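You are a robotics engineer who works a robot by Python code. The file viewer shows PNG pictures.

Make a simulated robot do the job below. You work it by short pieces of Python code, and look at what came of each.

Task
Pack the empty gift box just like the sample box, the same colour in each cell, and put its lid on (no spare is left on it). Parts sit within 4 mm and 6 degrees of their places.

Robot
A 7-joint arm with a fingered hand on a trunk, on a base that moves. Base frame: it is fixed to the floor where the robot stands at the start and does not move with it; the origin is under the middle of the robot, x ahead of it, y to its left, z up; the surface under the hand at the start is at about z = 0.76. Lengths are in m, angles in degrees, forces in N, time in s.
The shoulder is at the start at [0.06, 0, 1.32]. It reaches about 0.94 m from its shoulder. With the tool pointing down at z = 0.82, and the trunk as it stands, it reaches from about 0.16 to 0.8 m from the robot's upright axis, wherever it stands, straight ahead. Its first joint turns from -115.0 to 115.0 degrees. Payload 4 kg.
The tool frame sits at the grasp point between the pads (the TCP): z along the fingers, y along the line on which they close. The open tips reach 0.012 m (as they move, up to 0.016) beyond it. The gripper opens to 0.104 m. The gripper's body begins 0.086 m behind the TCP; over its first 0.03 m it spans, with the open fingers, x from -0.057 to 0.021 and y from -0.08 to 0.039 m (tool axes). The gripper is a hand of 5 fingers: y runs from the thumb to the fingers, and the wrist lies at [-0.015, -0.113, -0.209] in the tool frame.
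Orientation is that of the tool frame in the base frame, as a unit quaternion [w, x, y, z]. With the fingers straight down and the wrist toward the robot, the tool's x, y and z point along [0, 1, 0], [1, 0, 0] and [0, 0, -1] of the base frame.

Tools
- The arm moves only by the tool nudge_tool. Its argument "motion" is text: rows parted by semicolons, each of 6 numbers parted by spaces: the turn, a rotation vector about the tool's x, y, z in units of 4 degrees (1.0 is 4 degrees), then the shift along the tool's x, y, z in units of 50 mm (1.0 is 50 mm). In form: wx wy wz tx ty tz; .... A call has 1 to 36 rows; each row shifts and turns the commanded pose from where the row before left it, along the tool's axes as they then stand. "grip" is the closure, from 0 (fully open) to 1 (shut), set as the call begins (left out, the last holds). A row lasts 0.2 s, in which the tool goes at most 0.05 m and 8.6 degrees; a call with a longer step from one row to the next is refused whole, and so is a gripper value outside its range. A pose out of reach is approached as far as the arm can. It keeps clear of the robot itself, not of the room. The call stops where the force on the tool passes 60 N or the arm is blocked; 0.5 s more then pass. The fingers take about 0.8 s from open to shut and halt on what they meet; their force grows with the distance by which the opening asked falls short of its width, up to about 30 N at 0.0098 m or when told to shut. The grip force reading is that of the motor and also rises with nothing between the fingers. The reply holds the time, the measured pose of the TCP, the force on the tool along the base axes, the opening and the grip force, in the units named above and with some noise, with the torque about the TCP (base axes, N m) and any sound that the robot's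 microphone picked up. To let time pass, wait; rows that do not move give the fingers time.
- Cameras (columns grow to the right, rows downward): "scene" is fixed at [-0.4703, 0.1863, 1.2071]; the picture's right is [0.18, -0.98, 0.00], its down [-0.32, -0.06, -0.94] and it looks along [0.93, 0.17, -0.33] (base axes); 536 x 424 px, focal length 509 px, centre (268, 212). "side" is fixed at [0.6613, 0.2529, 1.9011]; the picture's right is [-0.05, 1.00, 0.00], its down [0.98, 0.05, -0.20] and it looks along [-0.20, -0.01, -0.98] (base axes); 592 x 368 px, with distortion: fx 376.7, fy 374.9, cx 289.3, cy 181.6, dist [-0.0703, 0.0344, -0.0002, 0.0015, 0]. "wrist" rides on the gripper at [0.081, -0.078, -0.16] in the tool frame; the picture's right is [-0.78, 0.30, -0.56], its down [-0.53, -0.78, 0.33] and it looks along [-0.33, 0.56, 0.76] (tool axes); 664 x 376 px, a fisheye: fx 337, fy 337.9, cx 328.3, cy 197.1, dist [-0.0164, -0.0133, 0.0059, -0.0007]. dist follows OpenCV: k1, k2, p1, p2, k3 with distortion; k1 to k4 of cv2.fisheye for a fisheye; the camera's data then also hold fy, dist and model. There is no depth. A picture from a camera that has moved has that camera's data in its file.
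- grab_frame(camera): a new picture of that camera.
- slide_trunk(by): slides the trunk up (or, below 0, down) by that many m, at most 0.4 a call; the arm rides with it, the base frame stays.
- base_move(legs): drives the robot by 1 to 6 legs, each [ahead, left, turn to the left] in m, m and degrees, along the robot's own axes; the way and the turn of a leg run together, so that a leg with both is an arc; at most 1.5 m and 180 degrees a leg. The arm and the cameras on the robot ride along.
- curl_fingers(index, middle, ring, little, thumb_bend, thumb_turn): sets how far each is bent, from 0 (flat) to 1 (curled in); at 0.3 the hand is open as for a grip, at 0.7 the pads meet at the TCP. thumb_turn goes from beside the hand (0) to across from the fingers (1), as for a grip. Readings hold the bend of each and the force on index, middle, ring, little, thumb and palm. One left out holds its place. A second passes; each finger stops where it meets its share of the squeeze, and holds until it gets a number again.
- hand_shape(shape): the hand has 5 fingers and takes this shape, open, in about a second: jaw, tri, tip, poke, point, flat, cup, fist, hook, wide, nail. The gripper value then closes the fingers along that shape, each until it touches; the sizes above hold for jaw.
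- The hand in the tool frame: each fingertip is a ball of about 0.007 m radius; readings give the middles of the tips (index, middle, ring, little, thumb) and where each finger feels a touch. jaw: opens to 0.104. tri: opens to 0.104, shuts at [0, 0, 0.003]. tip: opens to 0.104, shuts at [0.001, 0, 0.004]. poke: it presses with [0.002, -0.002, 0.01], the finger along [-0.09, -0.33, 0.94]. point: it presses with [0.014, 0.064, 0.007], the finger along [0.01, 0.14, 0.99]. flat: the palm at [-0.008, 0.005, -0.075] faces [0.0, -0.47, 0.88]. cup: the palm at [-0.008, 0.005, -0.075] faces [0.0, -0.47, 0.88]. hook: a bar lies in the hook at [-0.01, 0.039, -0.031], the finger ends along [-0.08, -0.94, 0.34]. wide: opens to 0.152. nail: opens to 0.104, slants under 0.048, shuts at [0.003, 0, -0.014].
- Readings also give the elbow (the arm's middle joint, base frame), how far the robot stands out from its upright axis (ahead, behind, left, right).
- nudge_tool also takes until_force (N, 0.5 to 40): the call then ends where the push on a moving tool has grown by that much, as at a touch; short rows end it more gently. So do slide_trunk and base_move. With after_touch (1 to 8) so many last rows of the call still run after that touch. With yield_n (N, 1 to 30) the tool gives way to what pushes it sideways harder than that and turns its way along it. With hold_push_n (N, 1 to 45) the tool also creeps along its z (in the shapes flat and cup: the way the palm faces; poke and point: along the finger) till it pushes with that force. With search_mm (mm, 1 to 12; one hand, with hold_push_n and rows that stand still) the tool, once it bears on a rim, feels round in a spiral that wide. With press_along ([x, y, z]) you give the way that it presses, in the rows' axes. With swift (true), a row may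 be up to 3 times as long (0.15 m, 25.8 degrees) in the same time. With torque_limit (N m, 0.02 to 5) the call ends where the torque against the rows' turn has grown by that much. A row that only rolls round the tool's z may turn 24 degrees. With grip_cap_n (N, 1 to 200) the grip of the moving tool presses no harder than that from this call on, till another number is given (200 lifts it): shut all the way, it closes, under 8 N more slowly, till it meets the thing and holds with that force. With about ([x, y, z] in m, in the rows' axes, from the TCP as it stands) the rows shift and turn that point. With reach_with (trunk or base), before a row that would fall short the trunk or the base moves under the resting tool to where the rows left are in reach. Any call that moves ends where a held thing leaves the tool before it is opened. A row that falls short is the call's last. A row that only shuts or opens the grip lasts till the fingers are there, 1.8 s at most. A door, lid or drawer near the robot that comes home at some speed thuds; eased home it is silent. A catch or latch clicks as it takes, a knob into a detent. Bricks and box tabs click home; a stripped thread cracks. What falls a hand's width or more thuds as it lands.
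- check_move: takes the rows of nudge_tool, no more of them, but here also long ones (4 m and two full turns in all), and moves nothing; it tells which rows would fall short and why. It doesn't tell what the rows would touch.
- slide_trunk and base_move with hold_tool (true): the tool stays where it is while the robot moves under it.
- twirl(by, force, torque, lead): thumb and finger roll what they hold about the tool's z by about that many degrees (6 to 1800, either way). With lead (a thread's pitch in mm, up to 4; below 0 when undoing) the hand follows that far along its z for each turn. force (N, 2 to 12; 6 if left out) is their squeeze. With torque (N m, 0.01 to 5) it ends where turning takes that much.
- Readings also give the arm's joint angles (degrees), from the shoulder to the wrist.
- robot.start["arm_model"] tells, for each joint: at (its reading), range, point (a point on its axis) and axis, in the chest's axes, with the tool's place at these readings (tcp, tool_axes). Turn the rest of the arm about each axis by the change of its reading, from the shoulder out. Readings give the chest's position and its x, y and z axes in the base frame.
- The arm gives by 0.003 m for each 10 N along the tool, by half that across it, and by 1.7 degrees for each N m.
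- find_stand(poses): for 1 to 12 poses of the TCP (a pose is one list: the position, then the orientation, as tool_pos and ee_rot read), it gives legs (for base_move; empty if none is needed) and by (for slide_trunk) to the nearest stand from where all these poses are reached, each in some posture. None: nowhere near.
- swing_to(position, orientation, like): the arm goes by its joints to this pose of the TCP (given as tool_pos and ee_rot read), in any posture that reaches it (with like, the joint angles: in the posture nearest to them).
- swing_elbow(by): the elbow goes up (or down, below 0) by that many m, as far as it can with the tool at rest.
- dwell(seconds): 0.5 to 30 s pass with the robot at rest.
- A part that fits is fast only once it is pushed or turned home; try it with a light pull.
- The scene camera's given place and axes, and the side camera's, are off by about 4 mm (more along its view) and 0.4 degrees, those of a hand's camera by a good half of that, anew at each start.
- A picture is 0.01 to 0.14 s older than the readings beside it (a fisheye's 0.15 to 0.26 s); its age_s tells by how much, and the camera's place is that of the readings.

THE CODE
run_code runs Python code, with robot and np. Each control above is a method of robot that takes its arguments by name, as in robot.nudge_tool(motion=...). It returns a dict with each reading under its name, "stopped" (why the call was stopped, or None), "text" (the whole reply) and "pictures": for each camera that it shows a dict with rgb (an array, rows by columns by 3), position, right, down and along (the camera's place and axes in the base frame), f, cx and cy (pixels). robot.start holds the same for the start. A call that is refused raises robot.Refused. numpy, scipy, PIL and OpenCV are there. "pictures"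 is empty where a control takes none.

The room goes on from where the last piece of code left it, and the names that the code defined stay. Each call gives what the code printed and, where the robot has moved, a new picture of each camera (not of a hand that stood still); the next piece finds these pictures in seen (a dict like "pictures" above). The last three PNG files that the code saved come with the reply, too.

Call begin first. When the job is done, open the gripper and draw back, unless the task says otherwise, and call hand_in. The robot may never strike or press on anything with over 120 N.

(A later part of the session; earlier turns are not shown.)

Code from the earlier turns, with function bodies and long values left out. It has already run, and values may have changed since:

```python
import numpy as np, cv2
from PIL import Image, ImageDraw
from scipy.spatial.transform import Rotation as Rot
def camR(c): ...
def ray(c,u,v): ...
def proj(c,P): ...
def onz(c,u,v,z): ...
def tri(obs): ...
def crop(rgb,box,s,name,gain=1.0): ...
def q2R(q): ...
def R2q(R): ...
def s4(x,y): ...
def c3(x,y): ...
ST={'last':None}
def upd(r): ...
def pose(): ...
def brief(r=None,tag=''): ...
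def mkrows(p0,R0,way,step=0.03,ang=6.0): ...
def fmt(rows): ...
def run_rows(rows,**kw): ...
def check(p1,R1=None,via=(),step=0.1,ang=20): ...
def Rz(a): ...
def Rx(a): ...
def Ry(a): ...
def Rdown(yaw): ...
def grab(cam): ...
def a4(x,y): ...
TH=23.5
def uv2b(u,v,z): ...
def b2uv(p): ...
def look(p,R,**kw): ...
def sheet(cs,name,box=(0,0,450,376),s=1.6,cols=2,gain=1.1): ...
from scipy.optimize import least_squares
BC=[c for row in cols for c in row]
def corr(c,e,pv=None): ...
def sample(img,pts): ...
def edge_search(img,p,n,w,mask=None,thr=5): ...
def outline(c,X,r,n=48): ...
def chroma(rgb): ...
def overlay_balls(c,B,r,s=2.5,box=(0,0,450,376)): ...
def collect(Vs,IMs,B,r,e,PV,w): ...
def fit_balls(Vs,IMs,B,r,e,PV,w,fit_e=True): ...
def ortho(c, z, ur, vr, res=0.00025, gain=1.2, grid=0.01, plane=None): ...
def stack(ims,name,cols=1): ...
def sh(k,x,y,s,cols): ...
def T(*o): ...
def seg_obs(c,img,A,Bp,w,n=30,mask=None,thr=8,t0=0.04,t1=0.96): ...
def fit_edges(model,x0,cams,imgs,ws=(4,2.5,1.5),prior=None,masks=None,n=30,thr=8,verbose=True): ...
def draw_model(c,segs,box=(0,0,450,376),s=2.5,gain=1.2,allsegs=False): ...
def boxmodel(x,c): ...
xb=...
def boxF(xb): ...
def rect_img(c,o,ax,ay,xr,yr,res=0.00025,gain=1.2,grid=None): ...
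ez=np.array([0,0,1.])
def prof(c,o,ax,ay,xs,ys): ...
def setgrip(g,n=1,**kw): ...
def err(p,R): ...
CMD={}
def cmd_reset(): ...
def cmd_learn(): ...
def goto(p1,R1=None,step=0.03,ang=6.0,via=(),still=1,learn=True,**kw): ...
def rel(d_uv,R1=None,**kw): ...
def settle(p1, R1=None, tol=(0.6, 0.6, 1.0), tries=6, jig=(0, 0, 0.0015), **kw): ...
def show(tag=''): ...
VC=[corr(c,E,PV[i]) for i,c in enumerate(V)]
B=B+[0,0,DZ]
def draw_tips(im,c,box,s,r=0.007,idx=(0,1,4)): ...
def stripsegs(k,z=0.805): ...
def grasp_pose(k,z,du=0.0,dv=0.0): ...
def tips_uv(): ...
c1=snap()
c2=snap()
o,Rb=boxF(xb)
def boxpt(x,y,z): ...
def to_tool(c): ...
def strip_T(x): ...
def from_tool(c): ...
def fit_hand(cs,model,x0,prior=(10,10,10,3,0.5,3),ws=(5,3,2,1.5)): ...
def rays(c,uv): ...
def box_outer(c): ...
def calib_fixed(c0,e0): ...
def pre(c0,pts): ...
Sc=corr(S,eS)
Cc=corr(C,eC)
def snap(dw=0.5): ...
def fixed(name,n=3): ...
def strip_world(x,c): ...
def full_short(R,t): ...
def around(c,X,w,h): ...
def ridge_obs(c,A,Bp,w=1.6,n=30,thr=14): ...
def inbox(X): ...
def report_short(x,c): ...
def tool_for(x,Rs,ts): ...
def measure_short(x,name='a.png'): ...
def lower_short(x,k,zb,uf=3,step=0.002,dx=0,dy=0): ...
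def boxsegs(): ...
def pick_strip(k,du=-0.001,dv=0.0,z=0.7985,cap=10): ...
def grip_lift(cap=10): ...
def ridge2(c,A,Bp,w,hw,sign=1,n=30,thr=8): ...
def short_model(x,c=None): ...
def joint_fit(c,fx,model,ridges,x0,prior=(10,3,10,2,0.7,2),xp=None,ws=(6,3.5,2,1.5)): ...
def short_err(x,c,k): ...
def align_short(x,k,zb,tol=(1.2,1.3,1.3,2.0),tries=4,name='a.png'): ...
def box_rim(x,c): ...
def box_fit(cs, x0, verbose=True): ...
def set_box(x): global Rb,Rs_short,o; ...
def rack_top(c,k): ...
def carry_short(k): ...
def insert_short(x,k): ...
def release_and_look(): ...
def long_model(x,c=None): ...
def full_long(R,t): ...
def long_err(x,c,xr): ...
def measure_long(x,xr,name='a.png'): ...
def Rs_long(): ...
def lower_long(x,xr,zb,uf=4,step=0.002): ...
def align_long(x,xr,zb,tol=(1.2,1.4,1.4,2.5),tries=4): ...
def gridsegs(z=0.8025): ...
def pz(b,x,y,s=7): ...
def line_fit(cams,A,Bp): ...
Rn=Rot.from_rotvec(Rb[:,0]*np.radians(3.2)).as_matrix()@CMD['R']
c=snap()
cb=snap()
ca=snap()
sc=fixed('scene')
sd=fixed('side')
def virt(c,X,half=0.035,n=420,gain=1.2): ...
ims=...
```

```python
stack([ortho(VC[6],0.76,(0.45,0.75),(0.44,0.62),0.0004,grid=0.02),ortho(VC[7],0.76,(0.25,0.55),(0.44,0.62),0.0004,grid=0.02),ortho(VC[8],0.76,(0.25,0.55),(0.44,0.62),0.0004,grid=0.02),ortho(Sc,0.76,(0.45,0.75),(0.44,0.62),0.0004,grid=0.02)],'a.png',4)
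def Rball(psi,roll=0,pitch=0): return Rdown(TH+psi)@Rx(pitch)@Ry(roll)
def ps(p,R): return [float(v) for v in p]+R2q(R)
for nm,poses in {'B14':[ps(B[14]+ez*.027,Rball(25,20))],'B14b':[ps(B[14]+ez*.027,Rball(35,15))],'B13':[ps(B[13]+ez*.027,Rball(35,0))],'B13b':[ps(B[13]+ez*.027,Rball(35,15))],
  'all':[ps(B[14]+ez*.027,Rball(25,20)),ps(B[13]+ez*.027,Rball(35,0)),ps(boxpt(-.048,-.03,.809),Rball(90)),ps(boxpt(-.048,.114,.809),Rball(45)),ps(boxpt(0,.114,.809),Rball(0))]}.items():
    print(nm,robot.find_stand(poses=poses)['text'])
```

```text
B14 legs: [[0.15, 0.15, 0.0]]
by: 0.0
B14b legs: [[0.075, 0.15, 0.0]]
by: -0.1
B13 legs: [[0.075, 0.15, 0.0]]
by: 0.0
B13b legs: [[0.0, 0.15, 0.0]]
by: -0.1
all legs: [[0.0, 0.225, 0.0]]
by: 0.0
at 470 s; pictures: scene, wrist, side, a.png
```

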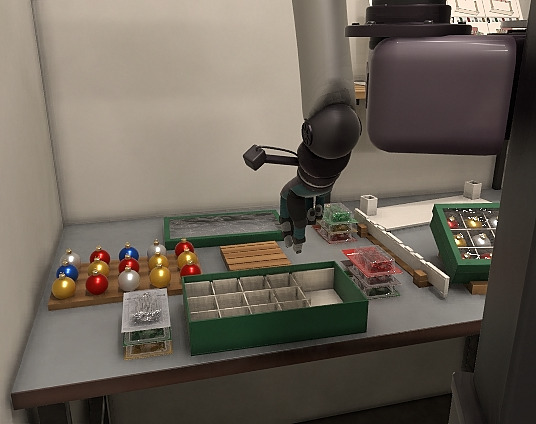

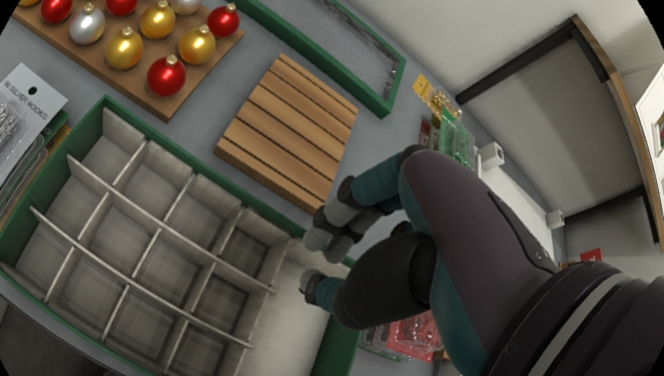

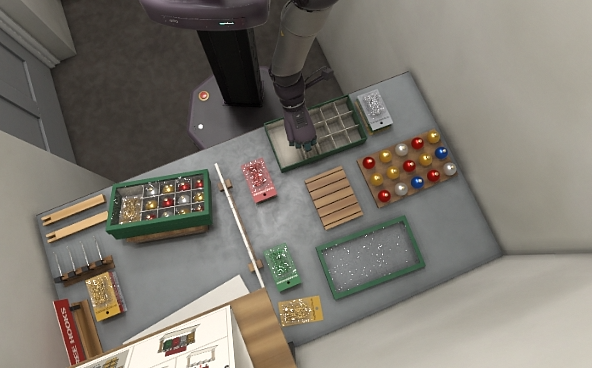

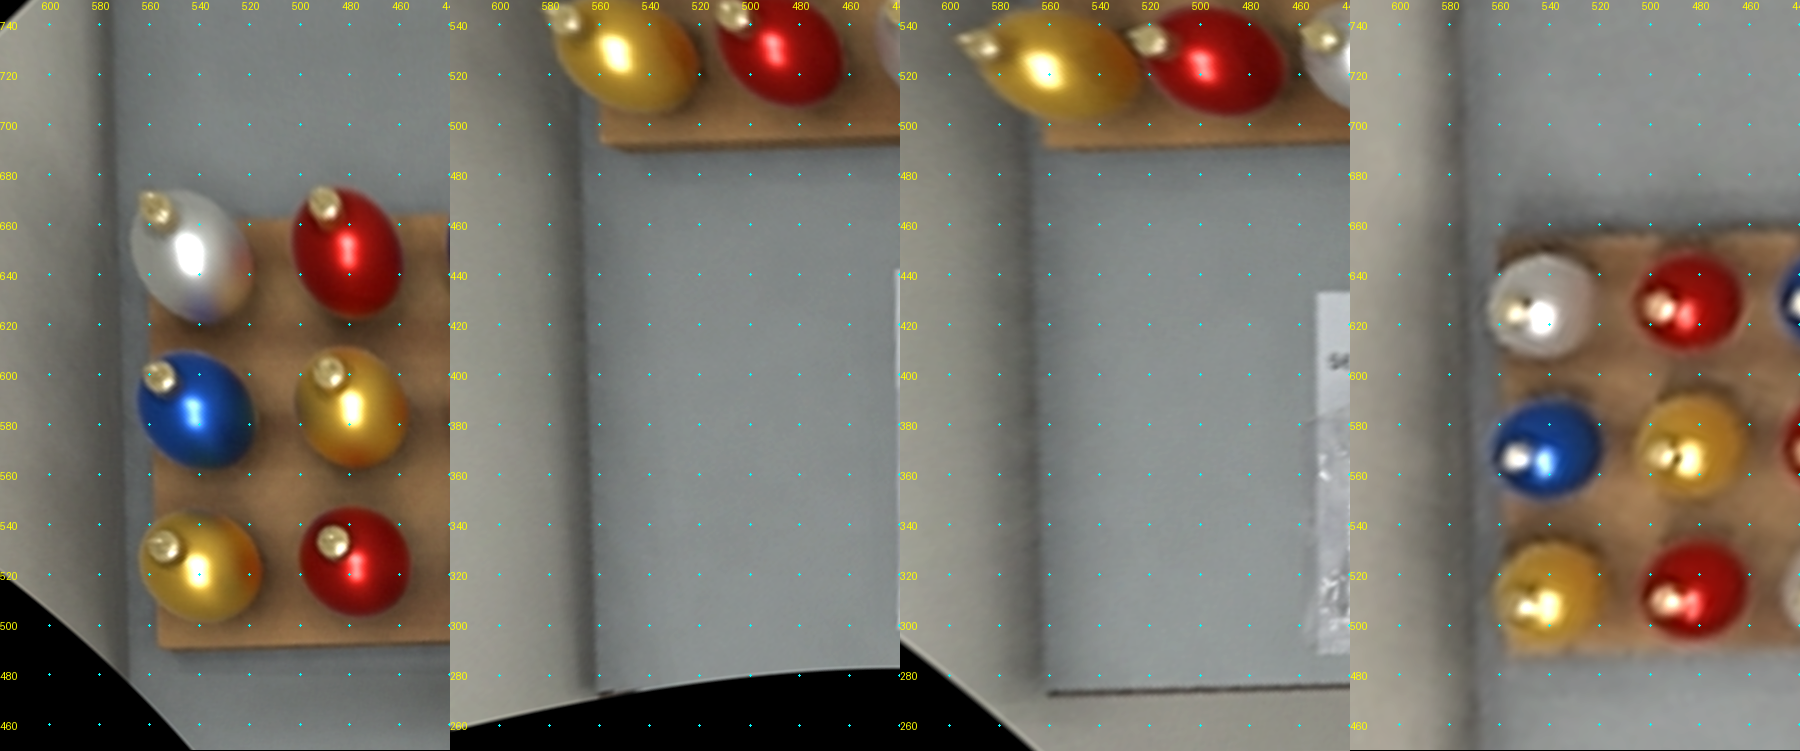

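```python
goto(uv2b(0.45,0.03,0.96),Rdown(TH+20),step=0.025)
upd(robot.hand_shape(shape='tip')); setgrip(0.8,2)
print(ST['last']['joint angles'],b2uv(ST['last']['elbow']))
d=uv2b(0.005,0.18,0); r=upd(robot.base_move(legs=[[float(d[0]),float(d[1]),0.0]])); print(r['text']); cmd_reset()
c=snap(); box_fit([c],xb)
overlay_balls(c,B,0.0195).save('a.png')
```

```text
[-28.9, 54.5, -5.3, 124.6, -23.1, -37.5, 7.2] [0.3404 0.0028 1.5167]
time: 477.3
tool_pos: [0.3327, 0.3763, 0.9593]
ee_rot: [0.0, 0.397, 0.918, -0.002]
wrist_force: [1.1, 0.1, 0.3]
torque: [-0.01, -0.01, -0.03]
gripper_width: 0.0206
gripper_force: 0.1
shape: tip
bend: [0.62, 0.93, 0.95, 0.96, 0.63, 1.0]
finger forces: [0.0, 0.0, 0.0, 0.0, 0.0, 0.0]
fingertips: [[-0.0001, 0.0177, 0.0032], [-0.0083, -0.0035, -0.0467], [-0.0253, -0.0062, -0.0551], [-0.0366, -0.0081, -0.0607], [0.0001, -0.0176, 0.0034]]
joint angles: [-28.9, 54.5, -5.3, 124.6, -23.1, -37.5, 7.2]
elbow: [0.2417, 0.3089, 1.519]
trunk travel left (down, up): [-0.896, 0.094]
robot x, y, heading: [-0.0694, 0.1661, 0.2]
stands out: [0.459, 0.276, 0.276, 0.276]
chest position: [-0.0639, 0.171, 1.3176]
chest axes: [[1.0, 0.0002, -0.0012], [-0.0002, 1.0, -0.0017], [0.0012, 0.0017, 1.0]]
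  box u 376.1 v 181.3 yaw -0.15 [21, 5] rms 0.23
at 478 s; pictures: scene, wrist, side, a.png
```

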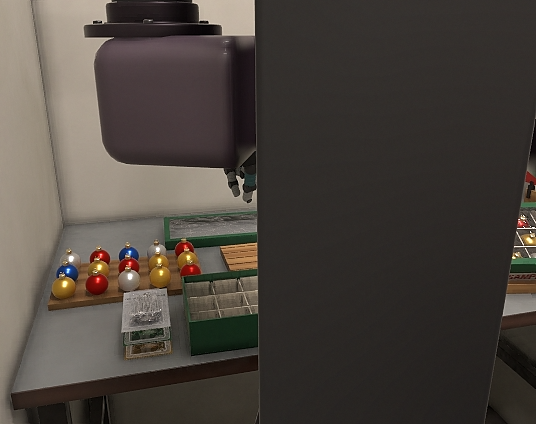

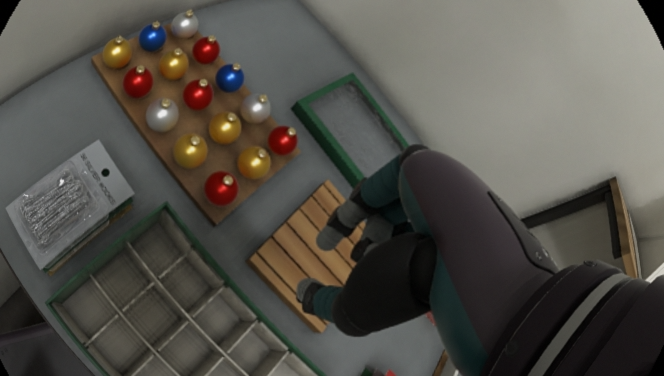

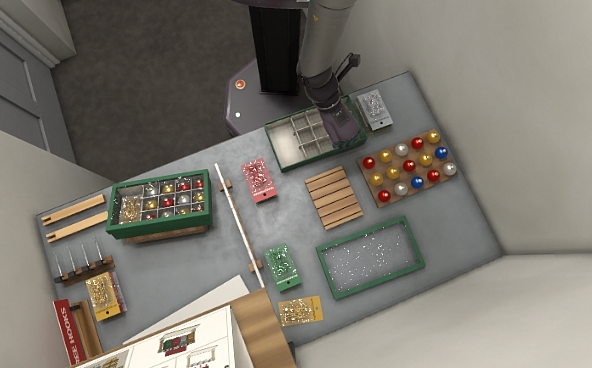

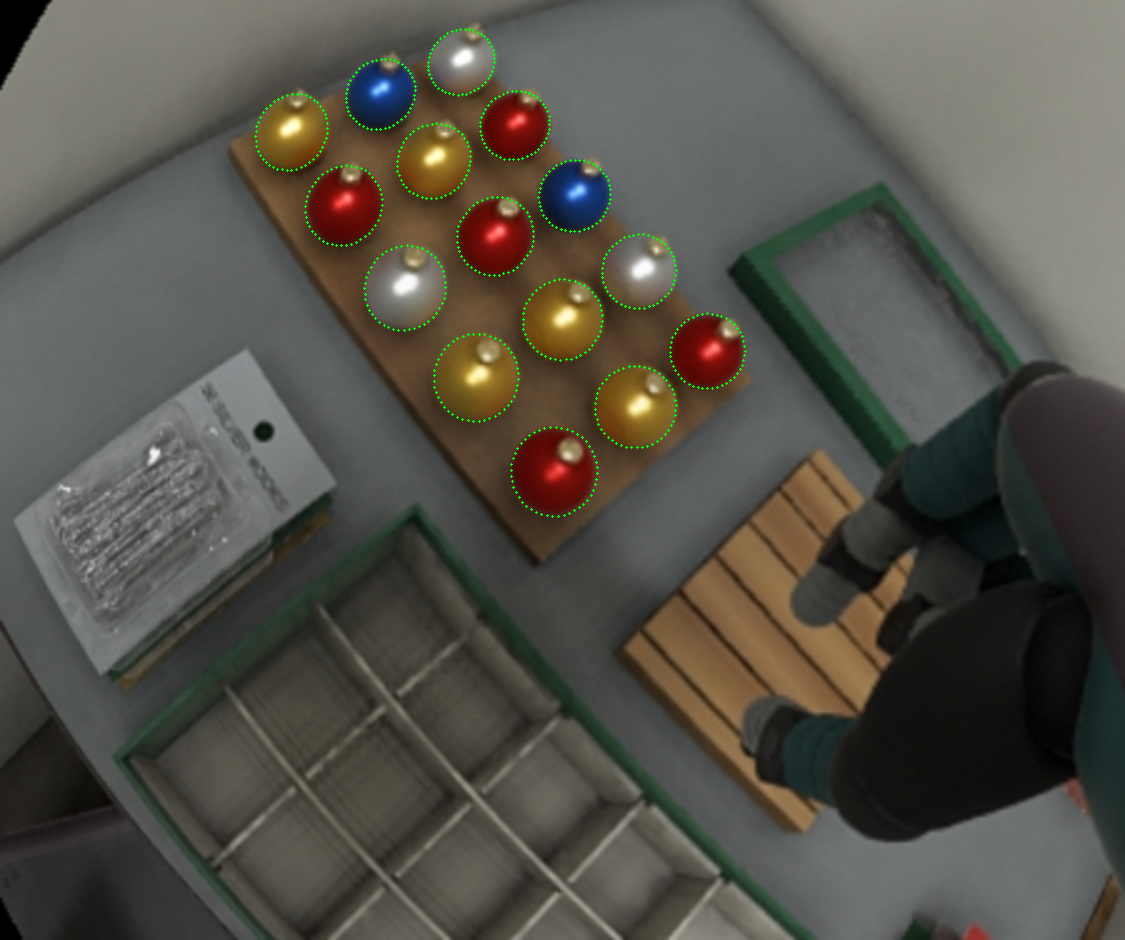

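```python
Buv=np.array([b2uv(b) for b in B]); ij=np.array([[1,i//5,i%5] for i in range(15)],float); good=Buv[:,2]>0.786
co=np.linalg.lstsq(ij[good],Buv[good,:2],rcond=None)[0]; print(co,(ij@co-Buv[:,:2]).round(4)[good].std(0))
ZB=0.7867; BG=np.array([uv2b(*(ij[i]@co),ZB) for i in range(15)])
TP=np.array([0.0003,-0.0005,0.0033])
def cap_pose(Xc,R,h=0.0238): return Xc+ez*h-R@TP
def tips2(): 
    p,R=pose(); return np.array([b2uv(p+R@t) for t in np.array(ST['last']['fingertips'])[[0,4]]])*1000
def elbow(): e=b2uv(ST['last']['elbow']); print('  elbow',e.round(3),ST['last']['joint angles']); return e
Rp=Rball(20)
setgrip(0.84,2); print(ST['last']['gripper_width'])
goto(cap_pose(BG[0],Rp,0.07),Rp,step=0.025); elbow()
goto(cap_pose(BG[0],Rp,0.04),Rp,step=0.01); c=snap()
r=goto(cap_pose(BG[0],Rp,0.0238),Rp,step=0.002,until_force=2.5,still=2); show(); print(tips2(),b2uv(BG[0])*1000)
c2=snap()
def draw_ball(c,X,box,s,tips=True):
    im=crop(c['rgb'],box,s,'a.png',1.3); d=ImageDraw.Draw(im); th=np.linspace(0,2*np.pi,20)
    pts=np.r_[outline(c,X,0.019)[0],proj(c,X+np.c_[.0053*np.cos(th),.0053*np.sin(th),np.full(20,.026)])]
    for q in pts: x,y=(q[0]-box[0]+.5)*s,(q[1]-box[1]+.5)*s; d.ellipse([x-1,y-1,x+1,y+1],fill=(0,255,255))
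    return draw_tips(im,c,box,s,idx=(0,4)) if tips else im
bb=(230,190,370,340)
stack([draw_ball(k,BG[0],bb,6) for k in (c,c2)],'a.png',2)
```

```text
[[ 0.5221  0.3009]
 [ 0.0562  0.0017]
 [-0.0015  0.0562]] [0.0003 0.0002]
0.0154
  elbow [0.382 0.25  1.42 ] [-39.9, 72.9, -2.6, 101.6, -9.3, -32.2, 5.9]
 uvz [522.2949 300.128  813.5   ] F(uvz) [0.3 0.3 0.5] w 0.0169 gf 0.1 ff [0.6, 0.1, 0.0, 0.0, 0.5, 0.1] stop None
    touch: [[0.0003, 0.0107, 0.0087], -, -, -, [0.0, -0.0121, 0.0086]]
[[535.9853 305.7369 808.8447]
 [506.9666 294.5488 810.2599]] [522.1393 300.8804 786.7   ]
at 486 s; pictures: scene, wrist, side, a.png
```

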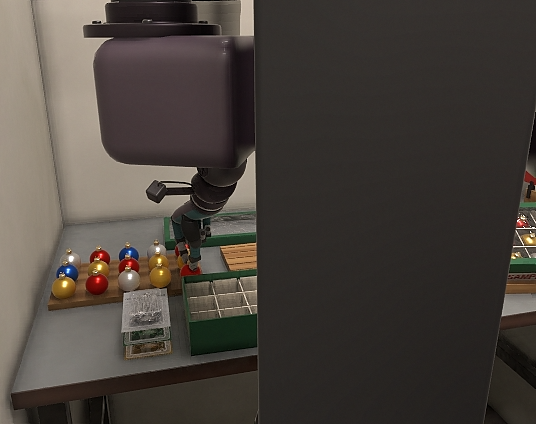

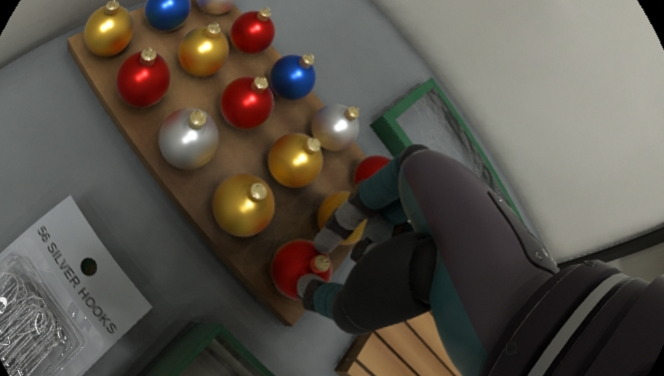

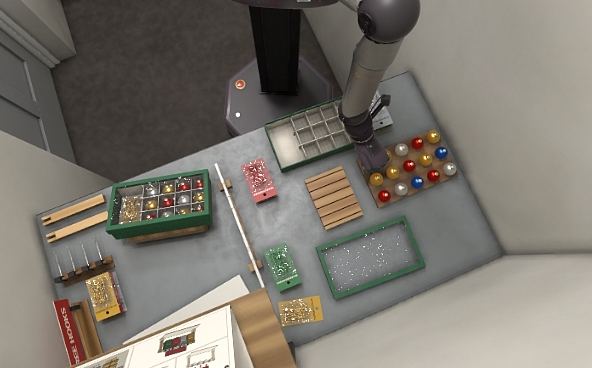

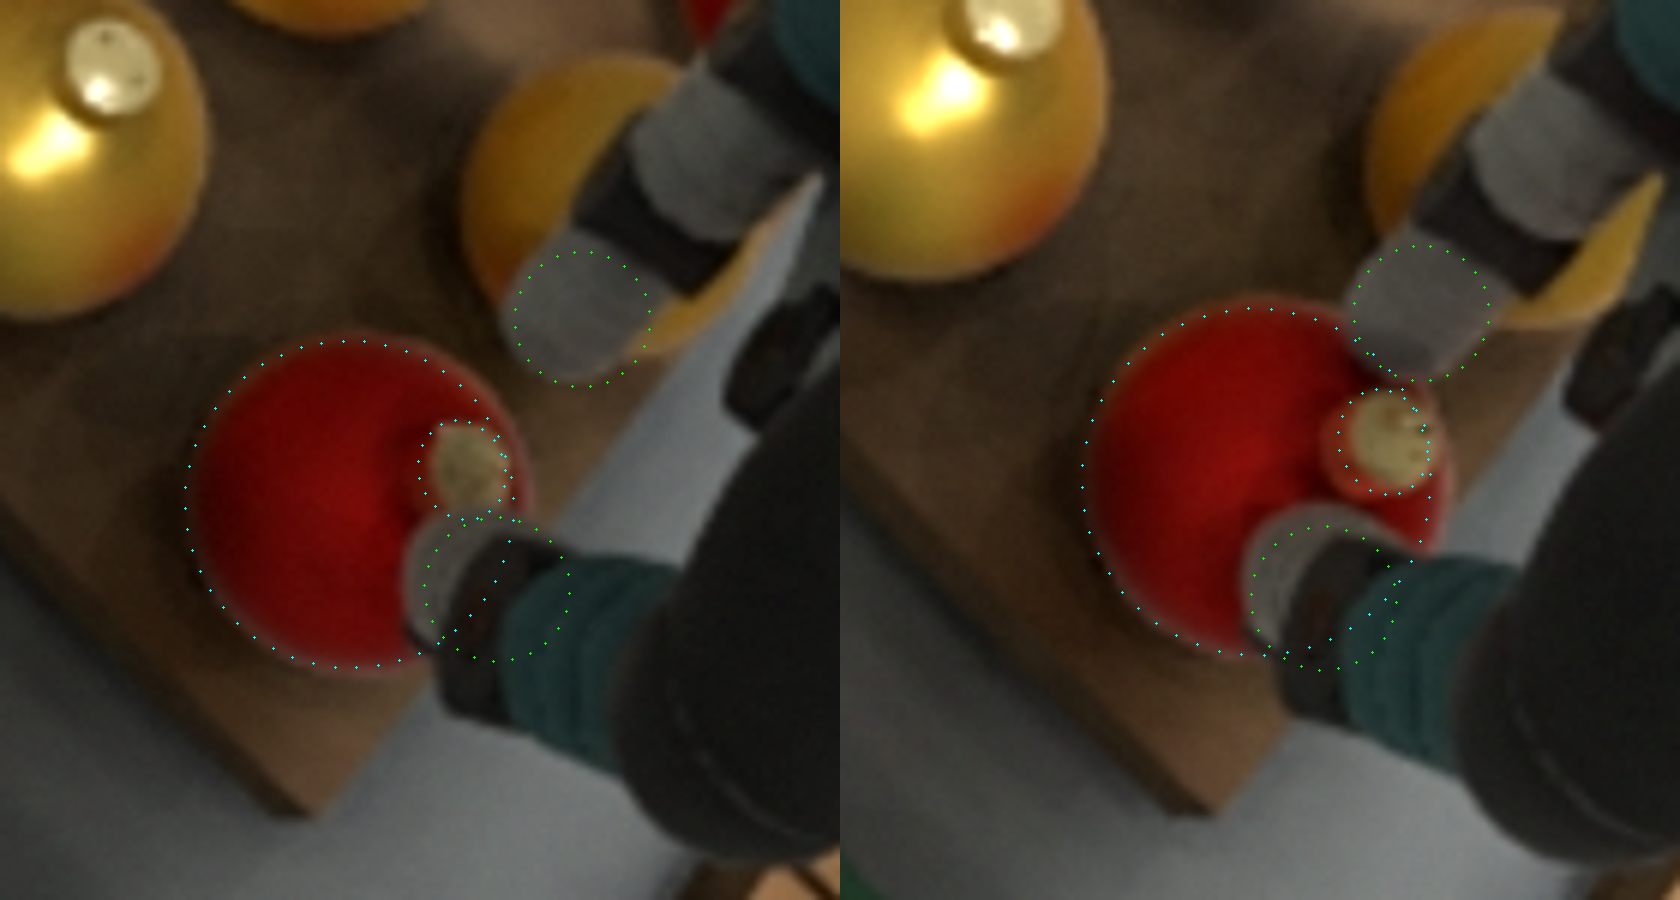

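```python
rel([0,0,0.0025],step=0.001); show()
r=setgrip(1.0,3,grip_cap_n=6); show('grip'); print(tips2())
c=snap()
r=rel([0,0,0.012],step=0.003,until_force=4); show('lift')
c2=snap(); sc=fixed('scene')
stack([draw_ball(c,BG[0]+ez*.0013,bb,5),draw_ball(c2,BG[0]+ez*.0133,bb,5),crop(sc['rgb'],around(sc,BG[0]+ez*.03,60,75),10,'a.png',1.3)],'a.png',3)
```

```text
uvz [523.7622 299.49   815.3   ] F(uvz) [ 0.1  0.2 -0.5] w 0.0169 gf 0.0 ff [0.1, 0.0, 0.0, 0.1, 0.0, 0.0] stop None
grip uvz [522.7374 299.3904 816.9   ] F(uvz) [ 0.2 -0.4  1.3] w 0.0024 gf 6.3 ff [7.4, 0.1, 0.0, 0.0, 5.8, 0.0] stop None
    touch: [[0.0013, 0.0056, 0.0065], -, -, -, [0.0002, -0.0051, 0.004]]
[[532.1372 304.8262 812.2789]
 [512.6843 295.4122 812.9201]]
lift uvz [524.1689 299.4222 827.6   ] F(uvz) [ 0.3 -1.1  0.3] w 0.0021 gf 6.3 ff [6.6, 0.0, 0.1, 0.0, 6.8, 0.0] stop None
    touch: [[0.0003, 0.005, 0.0052], -, -, -, [0.0002, -0.0057, 0.0038]]
at 490 s; pictures: scene, wrist, side
```

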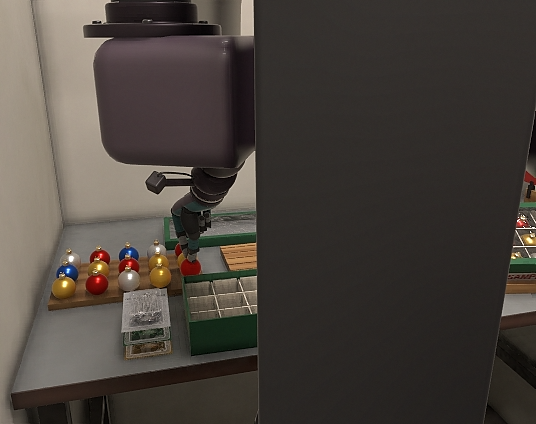

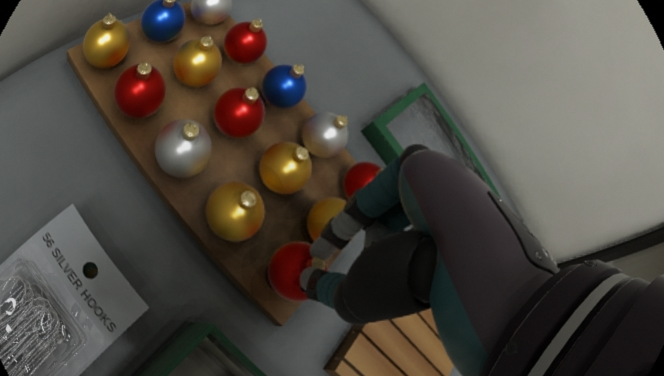

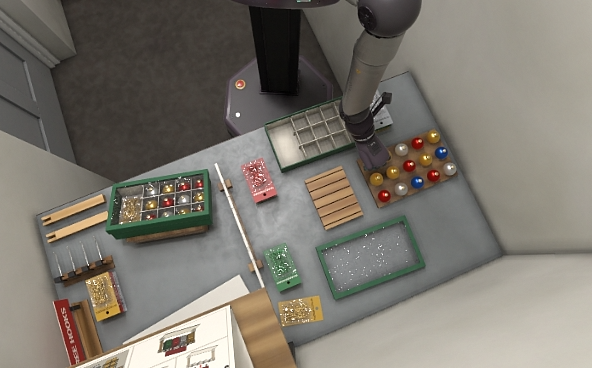

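View /workdir/runs/start0/a.png

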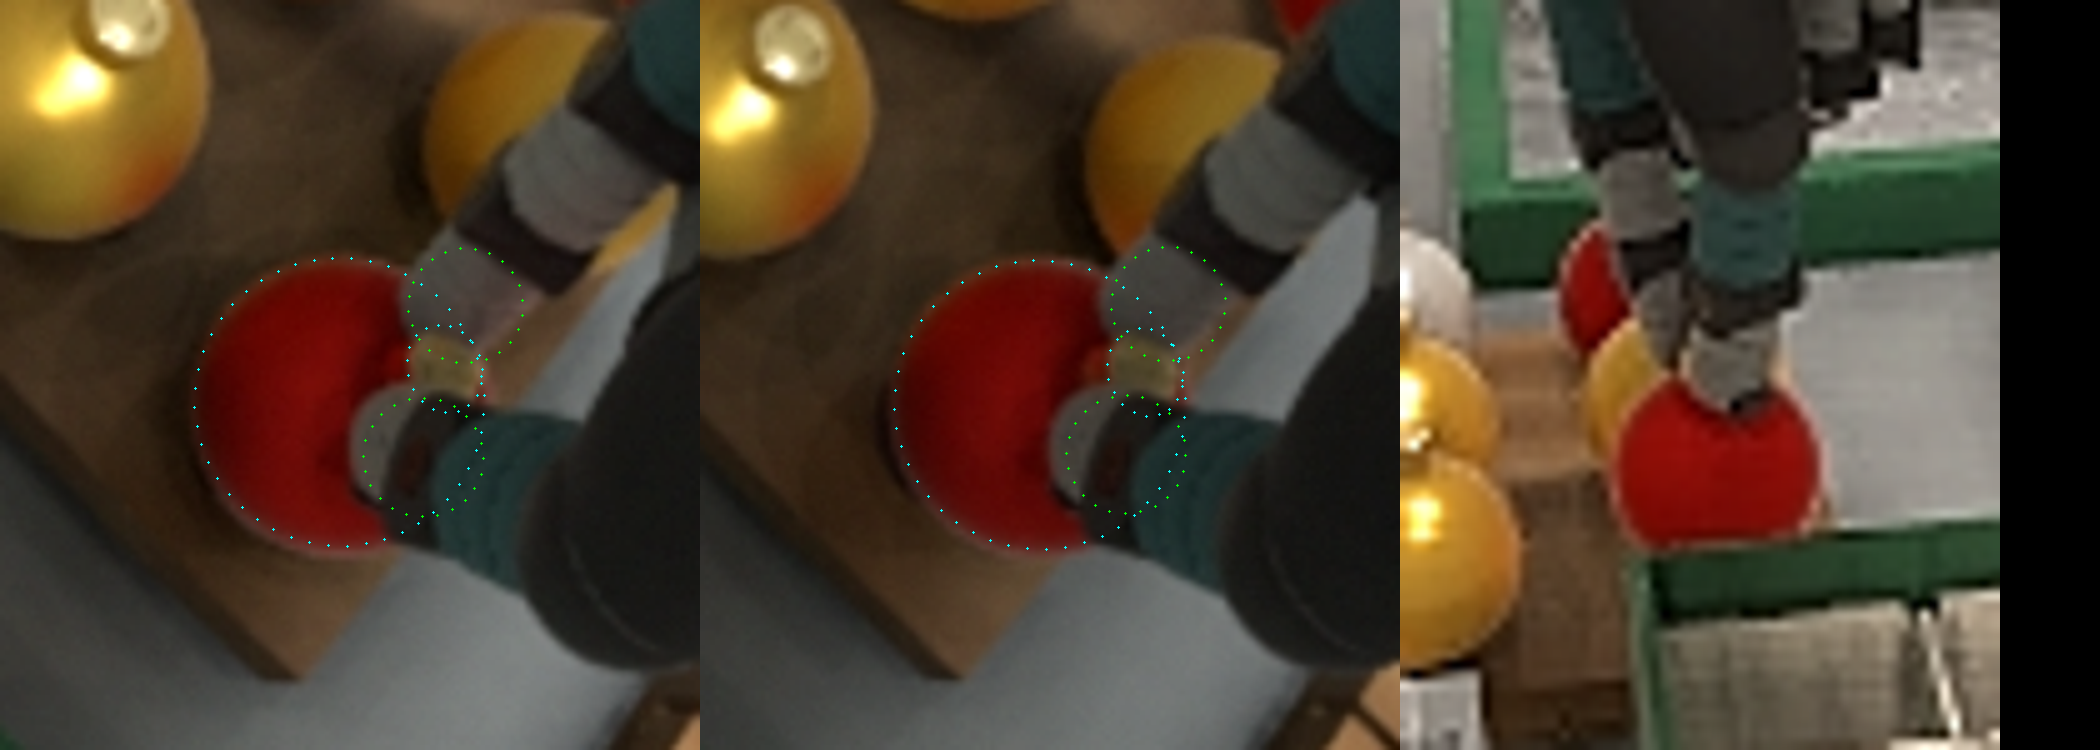

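```python
CY=[0.1137,0.0658,0.0178,-0.0302]; CX={'far':0.048,'mid':0.0,'near':-0.048}; RB=0.0197
def ball_in_hand(c,x0):
    ct=to_tool(c); img=chroma(c['rgb']); x=np.array(x0,float); x0=x.copy()
    m=np.zeros((376,664),np.uint8); cv2.fillPoly(m,[np.array([(305,200),(305,262),(296,272),(296,292),(310,310),(310,376),(664,376),(664,200)])],1)
    for w in (7,3,2):
        p,n=outline(ct,x,RB,64); q,ok=edge_search(img,p,n,w,m,6); rr=rays(ct,q[ok])@camR(ct)
        def res(x):
            d=x-ct['position']; L=np.linalg.norm(d); o_=(np.arccos(np.clip(rr@(d/L),-1,1))-np.arcsin(RB/L))*337
            return np.r_[np.sign(o_)*np.sqrt(2*.5**2*np.log1p((o_/.5)**2/2)),(x-x0)/[.002,.002,.0005]*.5]
        s=least_squares(res,x,x_scale=.001); x=s.x
    print('  ball in hand',(x*1000).round(1),'n',ok.sum(),'rms %.2f'%np.sqrt(np.mean(s.fun[:-3]**2))); return x
def over_cell(row,col,R,xt,z=0.858): return boxpt(CX[row],CY[col],z)-R@xt
xt=np.array([0,0,0.028])
rel([0,0,0.06],step=0.01); Rq=Rball(xb[2]+10)
goto(over_cell('mid',2,Rq,xt),Rq,step=0.02); show(); elbow()
c=snap(); xt=ball_in_hand(c,xt)
goto(over_cell('mid',2,Rq,xt,0.826),Rq,step=0.008); c=snap(); xt=ball_in_hand(c,xt)
r=goto(over_cell('mid',2,Rq,xt,0.787),Rq,step=0.004,until_force=3); show()
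if not r['stopped']:
    r=goto(over_cell('mid',2,Rq,xt,0.7805),Rq,step=0.001,until_force=2,still=2); show()
c2=snap()
stack([draw_model(k,gridsegs(),(190,150,410,350),4.2) for k in (c,c2)],'a.png',2)
```

```text
uvz [375.5651 199.1623 884.4   ] F(uvz) [-0.8 -0.2 -0.4] w 0.0021 gf 6.2 ff [6.7, 0.0, 0.0, 0.1, 6.7, 0.0] stop None
    touch: [[0.0001, 0.0058, 0.0047], -, -, -, [-0.0003, -0.006, 0.0041]]
  elbow [0.39  0.223 1.418] [-34.4, 73.4, -6.9, 129.2, -6.8, -60.2, 6.7]
  ball in hand [-0.2 -0.4 28.3] n 35 rms 0.31
  ball in hand [-0.6 -0.2 28.8] n 34 rms 0.41
 uvz [376.6377 198.3688 816.2   ] F(uvz) [-1.   0.4 -0.4] w 0.0022 gf 6.3 ff [6.5, 0.0, 0.0, 0.0, 6.7, 0.0] stop None
    touch: [[0.0012, 0.0045, 0.005], -, -, -, [0.0015, -0.0059, 0.0035]]
STOPPED: stopped in row 8: the force on the tool changed by as much as was asked; the commanded pose now lies on the row's line, as far along as the tool got
 uvz [377.2397 197.9979 810.9   ] F(uvz) [-1.3  0.3 -0.1] w 0.0022 gf 5.4 ff [6.6, 0.0, 0.1, 0.0, 6.6, 0.0] stop stopped in row 8: the force on the tool changed by as much as was asked; the commanded pose now lies on the row's line, as far along as the tool got
    touch: [[0.001, 0.0052, 0.0043], -, -, -, [0.0012, -0.0063, 0.0042]]
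at 502 s; pictures: scene, wrist, side, a.png
```

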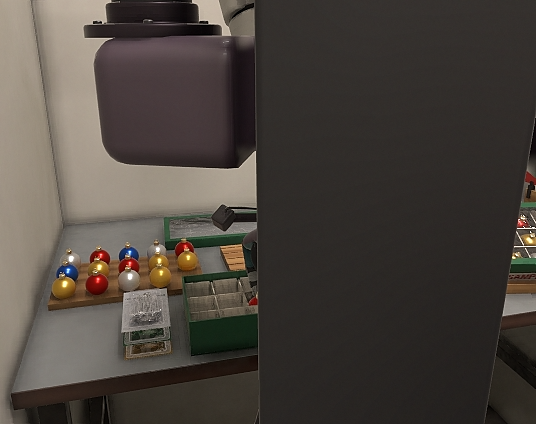

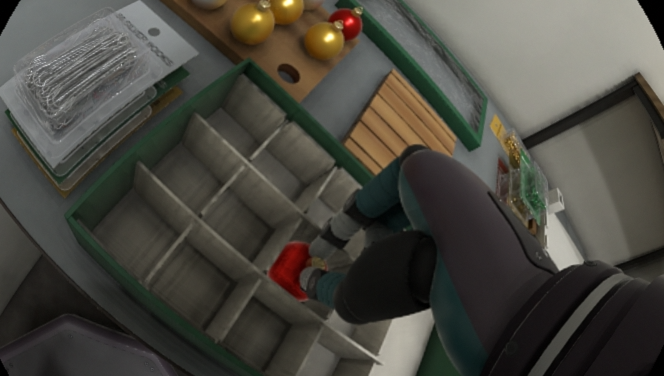

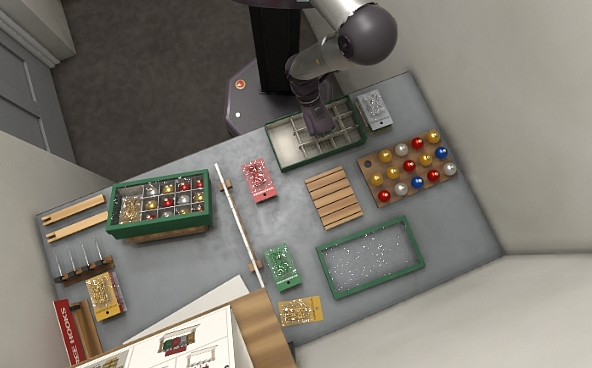

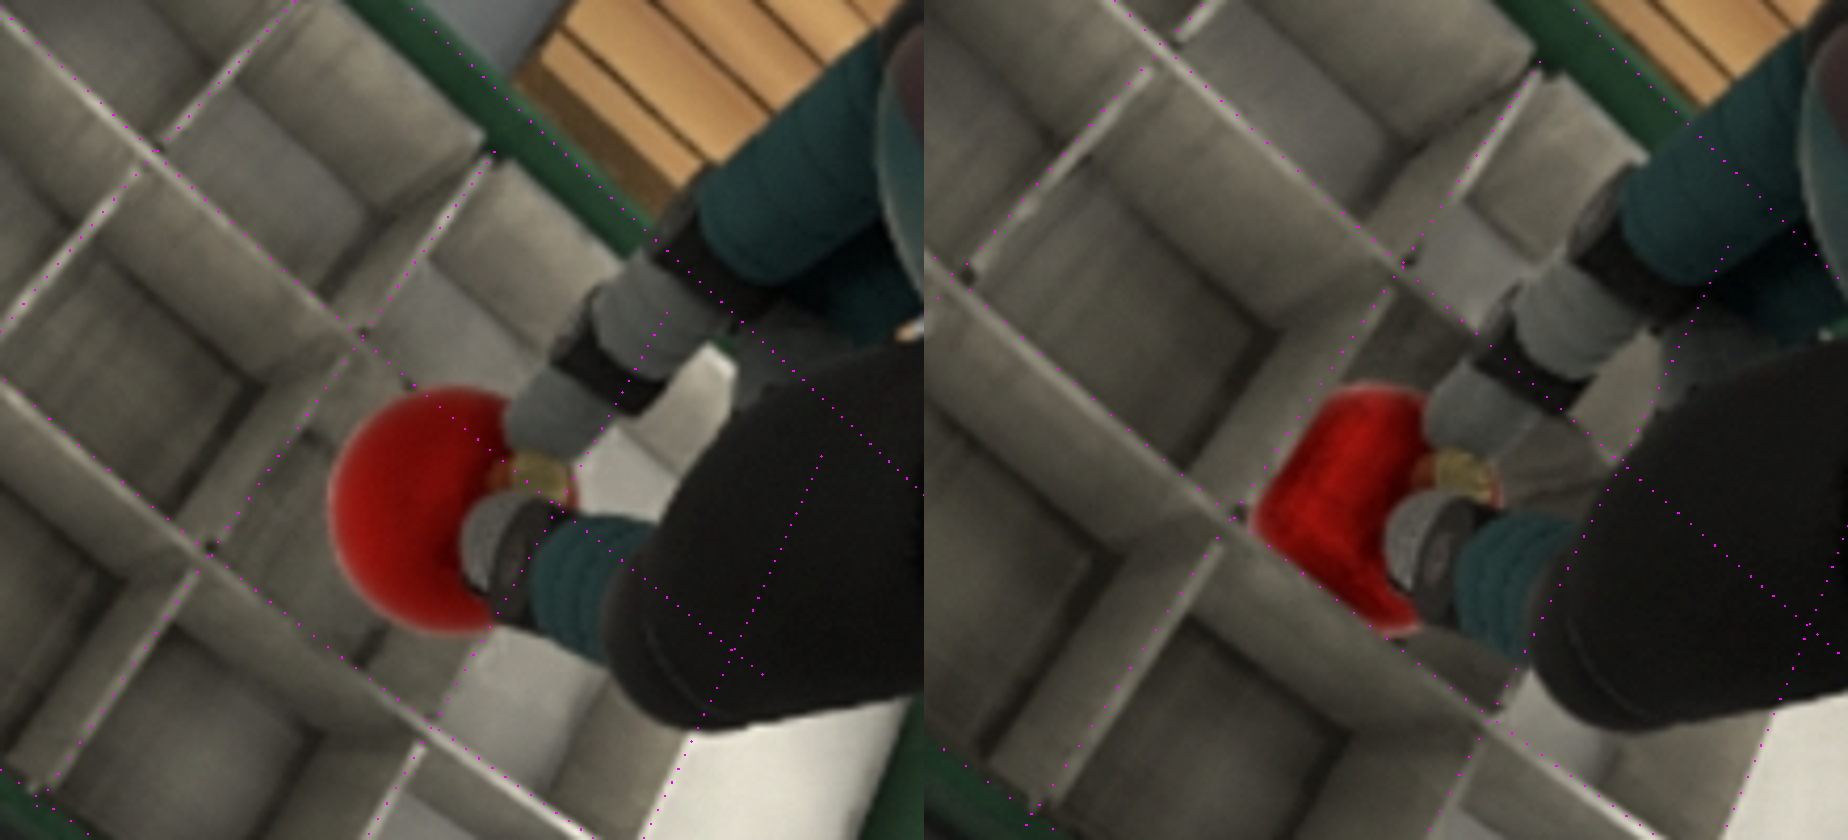

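```python
setgrip(0.83,2); show()
rel([0,0,0.02],step=0.004); c=snap()
rel([0.01,-0.03,0.04],step=0.015); c2=snap(2.0)
Xc=boxpt(0,CY[2],0.7824)
stack([draw_ball(k,Xc,around(k,Xc,130,130),6.5,False) for k in (c,c2)],'a.png',2)
```

```text
uvz [377.2796 198.0896 811.    ] F(uvz) [-0.2 -0.   0.3] w 0.0167 gf 0.0 ff [0.0, 0.0, 0.0, 0.0, 0.0, 0.0] stop None
at 509 s; pictures: scene, wrist, side, a.png
```

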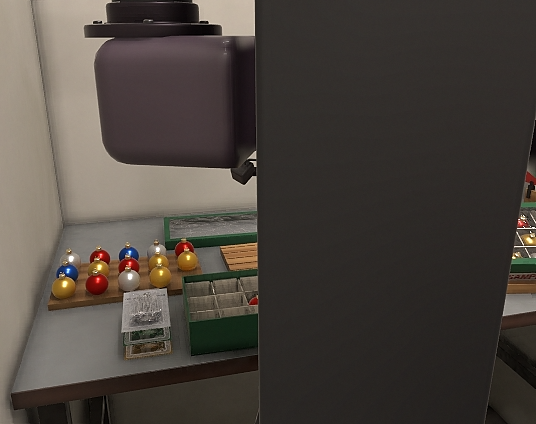

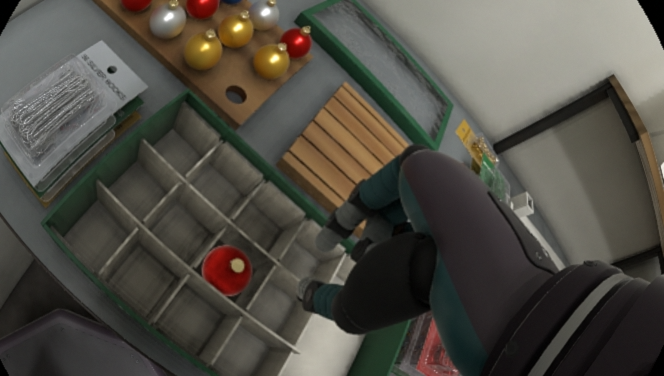

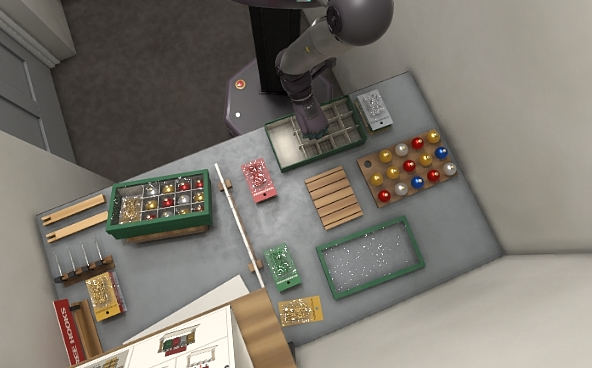

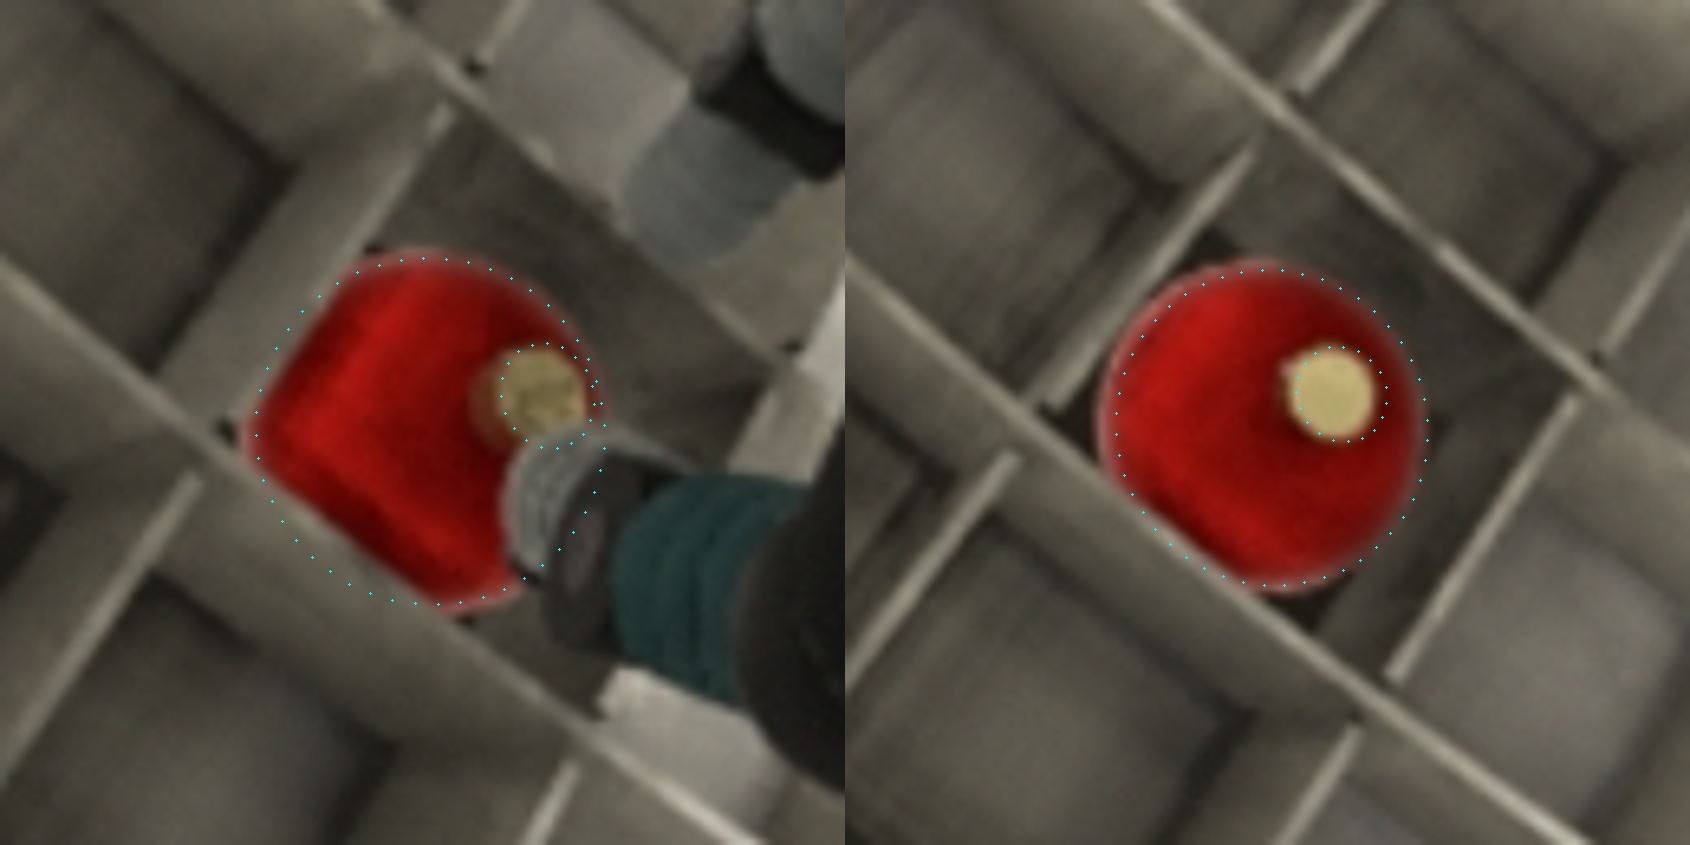

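```python
lib9=r'''
class Halt(Exception): pass
def safe_goto(p,R,step=0.02,ang=5,seg=0.10,**kw):
    t=check(p,R,step=step,ang=ang) if np.linalg.norm(p-CMD['p'])/step<34 else 'every'
    if not t.startswith('every'): raise Halt('reach: '+t)
    p0,Ra=CMD['p'].copy(),CMD['R'].copy(); n=int(max(1,np.ceil(np.linalg.norm(p-p0)/seg))); rv=Rot.from_matrix(R@Ra.T).as_rotvec()
    for i in range(1,n+1):
        r=goto(p0+(p-p0)*i/n,Rot.from_rotvec(rv*i/n).as_matrix()@Ra,step=step,ang=ang,still=1 if i==n else 0,**kw)
        e=b2uv(r['elbow'])
        if r['stopped']: raise Halt('stopped: '+r['stopped'])
        if e[1]>0.42: raise Halt('elbow near wall %s'%e)
    return r
def held_ok():
    r=ST['last']; f=r['finger forces']; return f[0]>2.5 and f[4]>2.5 and abs(r['fingertips'][0][1]-r['fingertips'][4][1])>0.018
def pick_ball(i,psi,roll=0):
    R=Rball(psi,roll); X=BG[i]
    if abs(ST['last']['gripper_width']-0.016)>0.003: setgrip(0.84,2)
    if CMD['p'][2]<0.865: rel([0,0,0.87-CMD['p'][2]],step=0.015)
    safe_goto(cap_pose(X,R,0.08),R); safe_goto(cap_pose(X,R,0.042),R,step=0.012); elbow()
    r=goto(cap_pose(X,R,0.0257),R,step=0.003,until_force=2.5,still=2); show('at cap')
    e=b2uv(pose()[0]+R@TP-X)*1000; print('  pinch centre vs bauble',e.round(1))
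    if e[2]>27.5 or max(abs(e[0]),abs(e[1]))>2.5: raise Halt('not at the cap')
    setgrip(1.0,3,grip_cap_n=6); show('grip')
    if not held_ok(): raise Halt('no grip')
    r=rel([0,0,0.015],step=0.003,until_force=4)
    if r['stopped'] or not held_ok(): raise Halt('lift')
    rel([0,0,0.055],step=0.01)
    return R.T@np.array([0,0,-0.0252])+TP
def place_ball(row,col,psi,xt,roll=0,off=(0,0)):
    R=Rball(psi+xb[2],roll); of=Rb@np.array([off[0],off[1],0])
    safe_goto(over_cell(row,col,R,xt)+of,R,step=0.018,ang=4); elbow()
    if not held_ok(): raise Halt('lost it')
    c=snap(); xt=ball_in_hand(c,xt)
    safe_goto(over_cell(row,col,R,xt,0.828)+of,R,step=0.008); c=snap(); xt=ball_in_hand(c,xt)
    r=goto(over_cell(row,col,R,xt,0.787)+of,R,step=0.004,until_force=3)
    if r['stopped']: show(); raise Halt('early touch')
    r=goto(over_cell(row,col,R,xt,0.7812)+of,R,step=0.001,until_force=2.2,still=2); show('down')
    p,Rn=pose(); e=(inbox(p+Rn@xt)-[CX[row],CY[col],0.7824])*1000; print('  bauble vs cell centre',e.round(1))
    if e[2]>2.5: raise Halt('stands high')
    setgrip(0.86,2); rel([0,0,0.012],step=0.003); rel([0,0,0.05],step=0.015)
    c2=snap(); Xc=boxpt(CX[row],CY[col],0.7824); return c,c2,Xc
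def move_ball(i,row,col,psi_pick,psi_place,roll=0,off=(0,0)):
    print('--- bauble',i,BC[i],'->',row,col); assert WANT[row][col]==BC[i]
    xt=pick_ball(i,psi_pick,roll); c,c2,Xc=place_ball(row,col,psi_place,xt,roll,off)
    return draw_ball(c2,Xc,around(c2,Xc,150,150),4,False)
WANT={'far':'RGSR','mid':'GSRG','near':'RRGS'}
'''
open('lib9.py','w').write(lib9); exec(lib9)
im=move_ball(5,'mid',3,20,20); im.save('a.png')
```

```text
--- bauble 5 G -> mid 3
  elbow [0.392 0.247 1.383] [-38.5, 79.4, -3.2, 87.5, -14.5, -24.5, 10.5]
at cap uvz [578.2003 301.554  815.7   ] F(uvz) [-0.7  0.3 -0.4] w 0.0167 gf 0.1 ff [0.0, 0.0, 0.0, 0.0, 0.1, 0.0] stop None
  pinch centre vs bauble [-0.7 -0.9 25.7]
grip uvz [578.3319 301.6059 816.1   ] F(uvz) [0.5 0.8 1.4] w 0.0031 gf 2.1 ff [4.8, 0.0, 0.0, 0.0, 3.6, 0.0] stop None
    touch: [[-0.0005, 0.0056, 0.0061], -, -, -, [-0.0011, -0.005, 0.0046]]
  elbow [0.395 0.159 1.418] [-23.7, 73.2, -12.5, 127.3, -27.2, -60.4, 3.1]
  ball in hand [-0.4 -0.3 28.7] n 35 rms 0.39
  ball in hand [-0.3 -0.4 28.6] n 35 rms 0.22
STOPPED: stopped in row 8: the force on the tool changed by as much as was asked; the commanded pose now lies on the row's line, as far along as the tool got
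down uvz [376.4092 149.9435 811.2   ] F(uvz) [ 0.1 -0.2  0.4] w 0.0044 gf 3.7 ff [4.0, 0.0, 0.0, 0.1, 4.3, 0.0] stop stopped in row 8: the force on the tool changed by as much as was asked; the commanded pose now lies on the row's line, as far along as the tool got
    touch: [[0.0, 0.0056, 0.0049], -, -, -, [-0.0018, -0.005, 0.0047]]
  bauble vs cell centre [ 0.1 -1.   0.2]
at 537 s; pictures: scene, wrist, side, a.png
```

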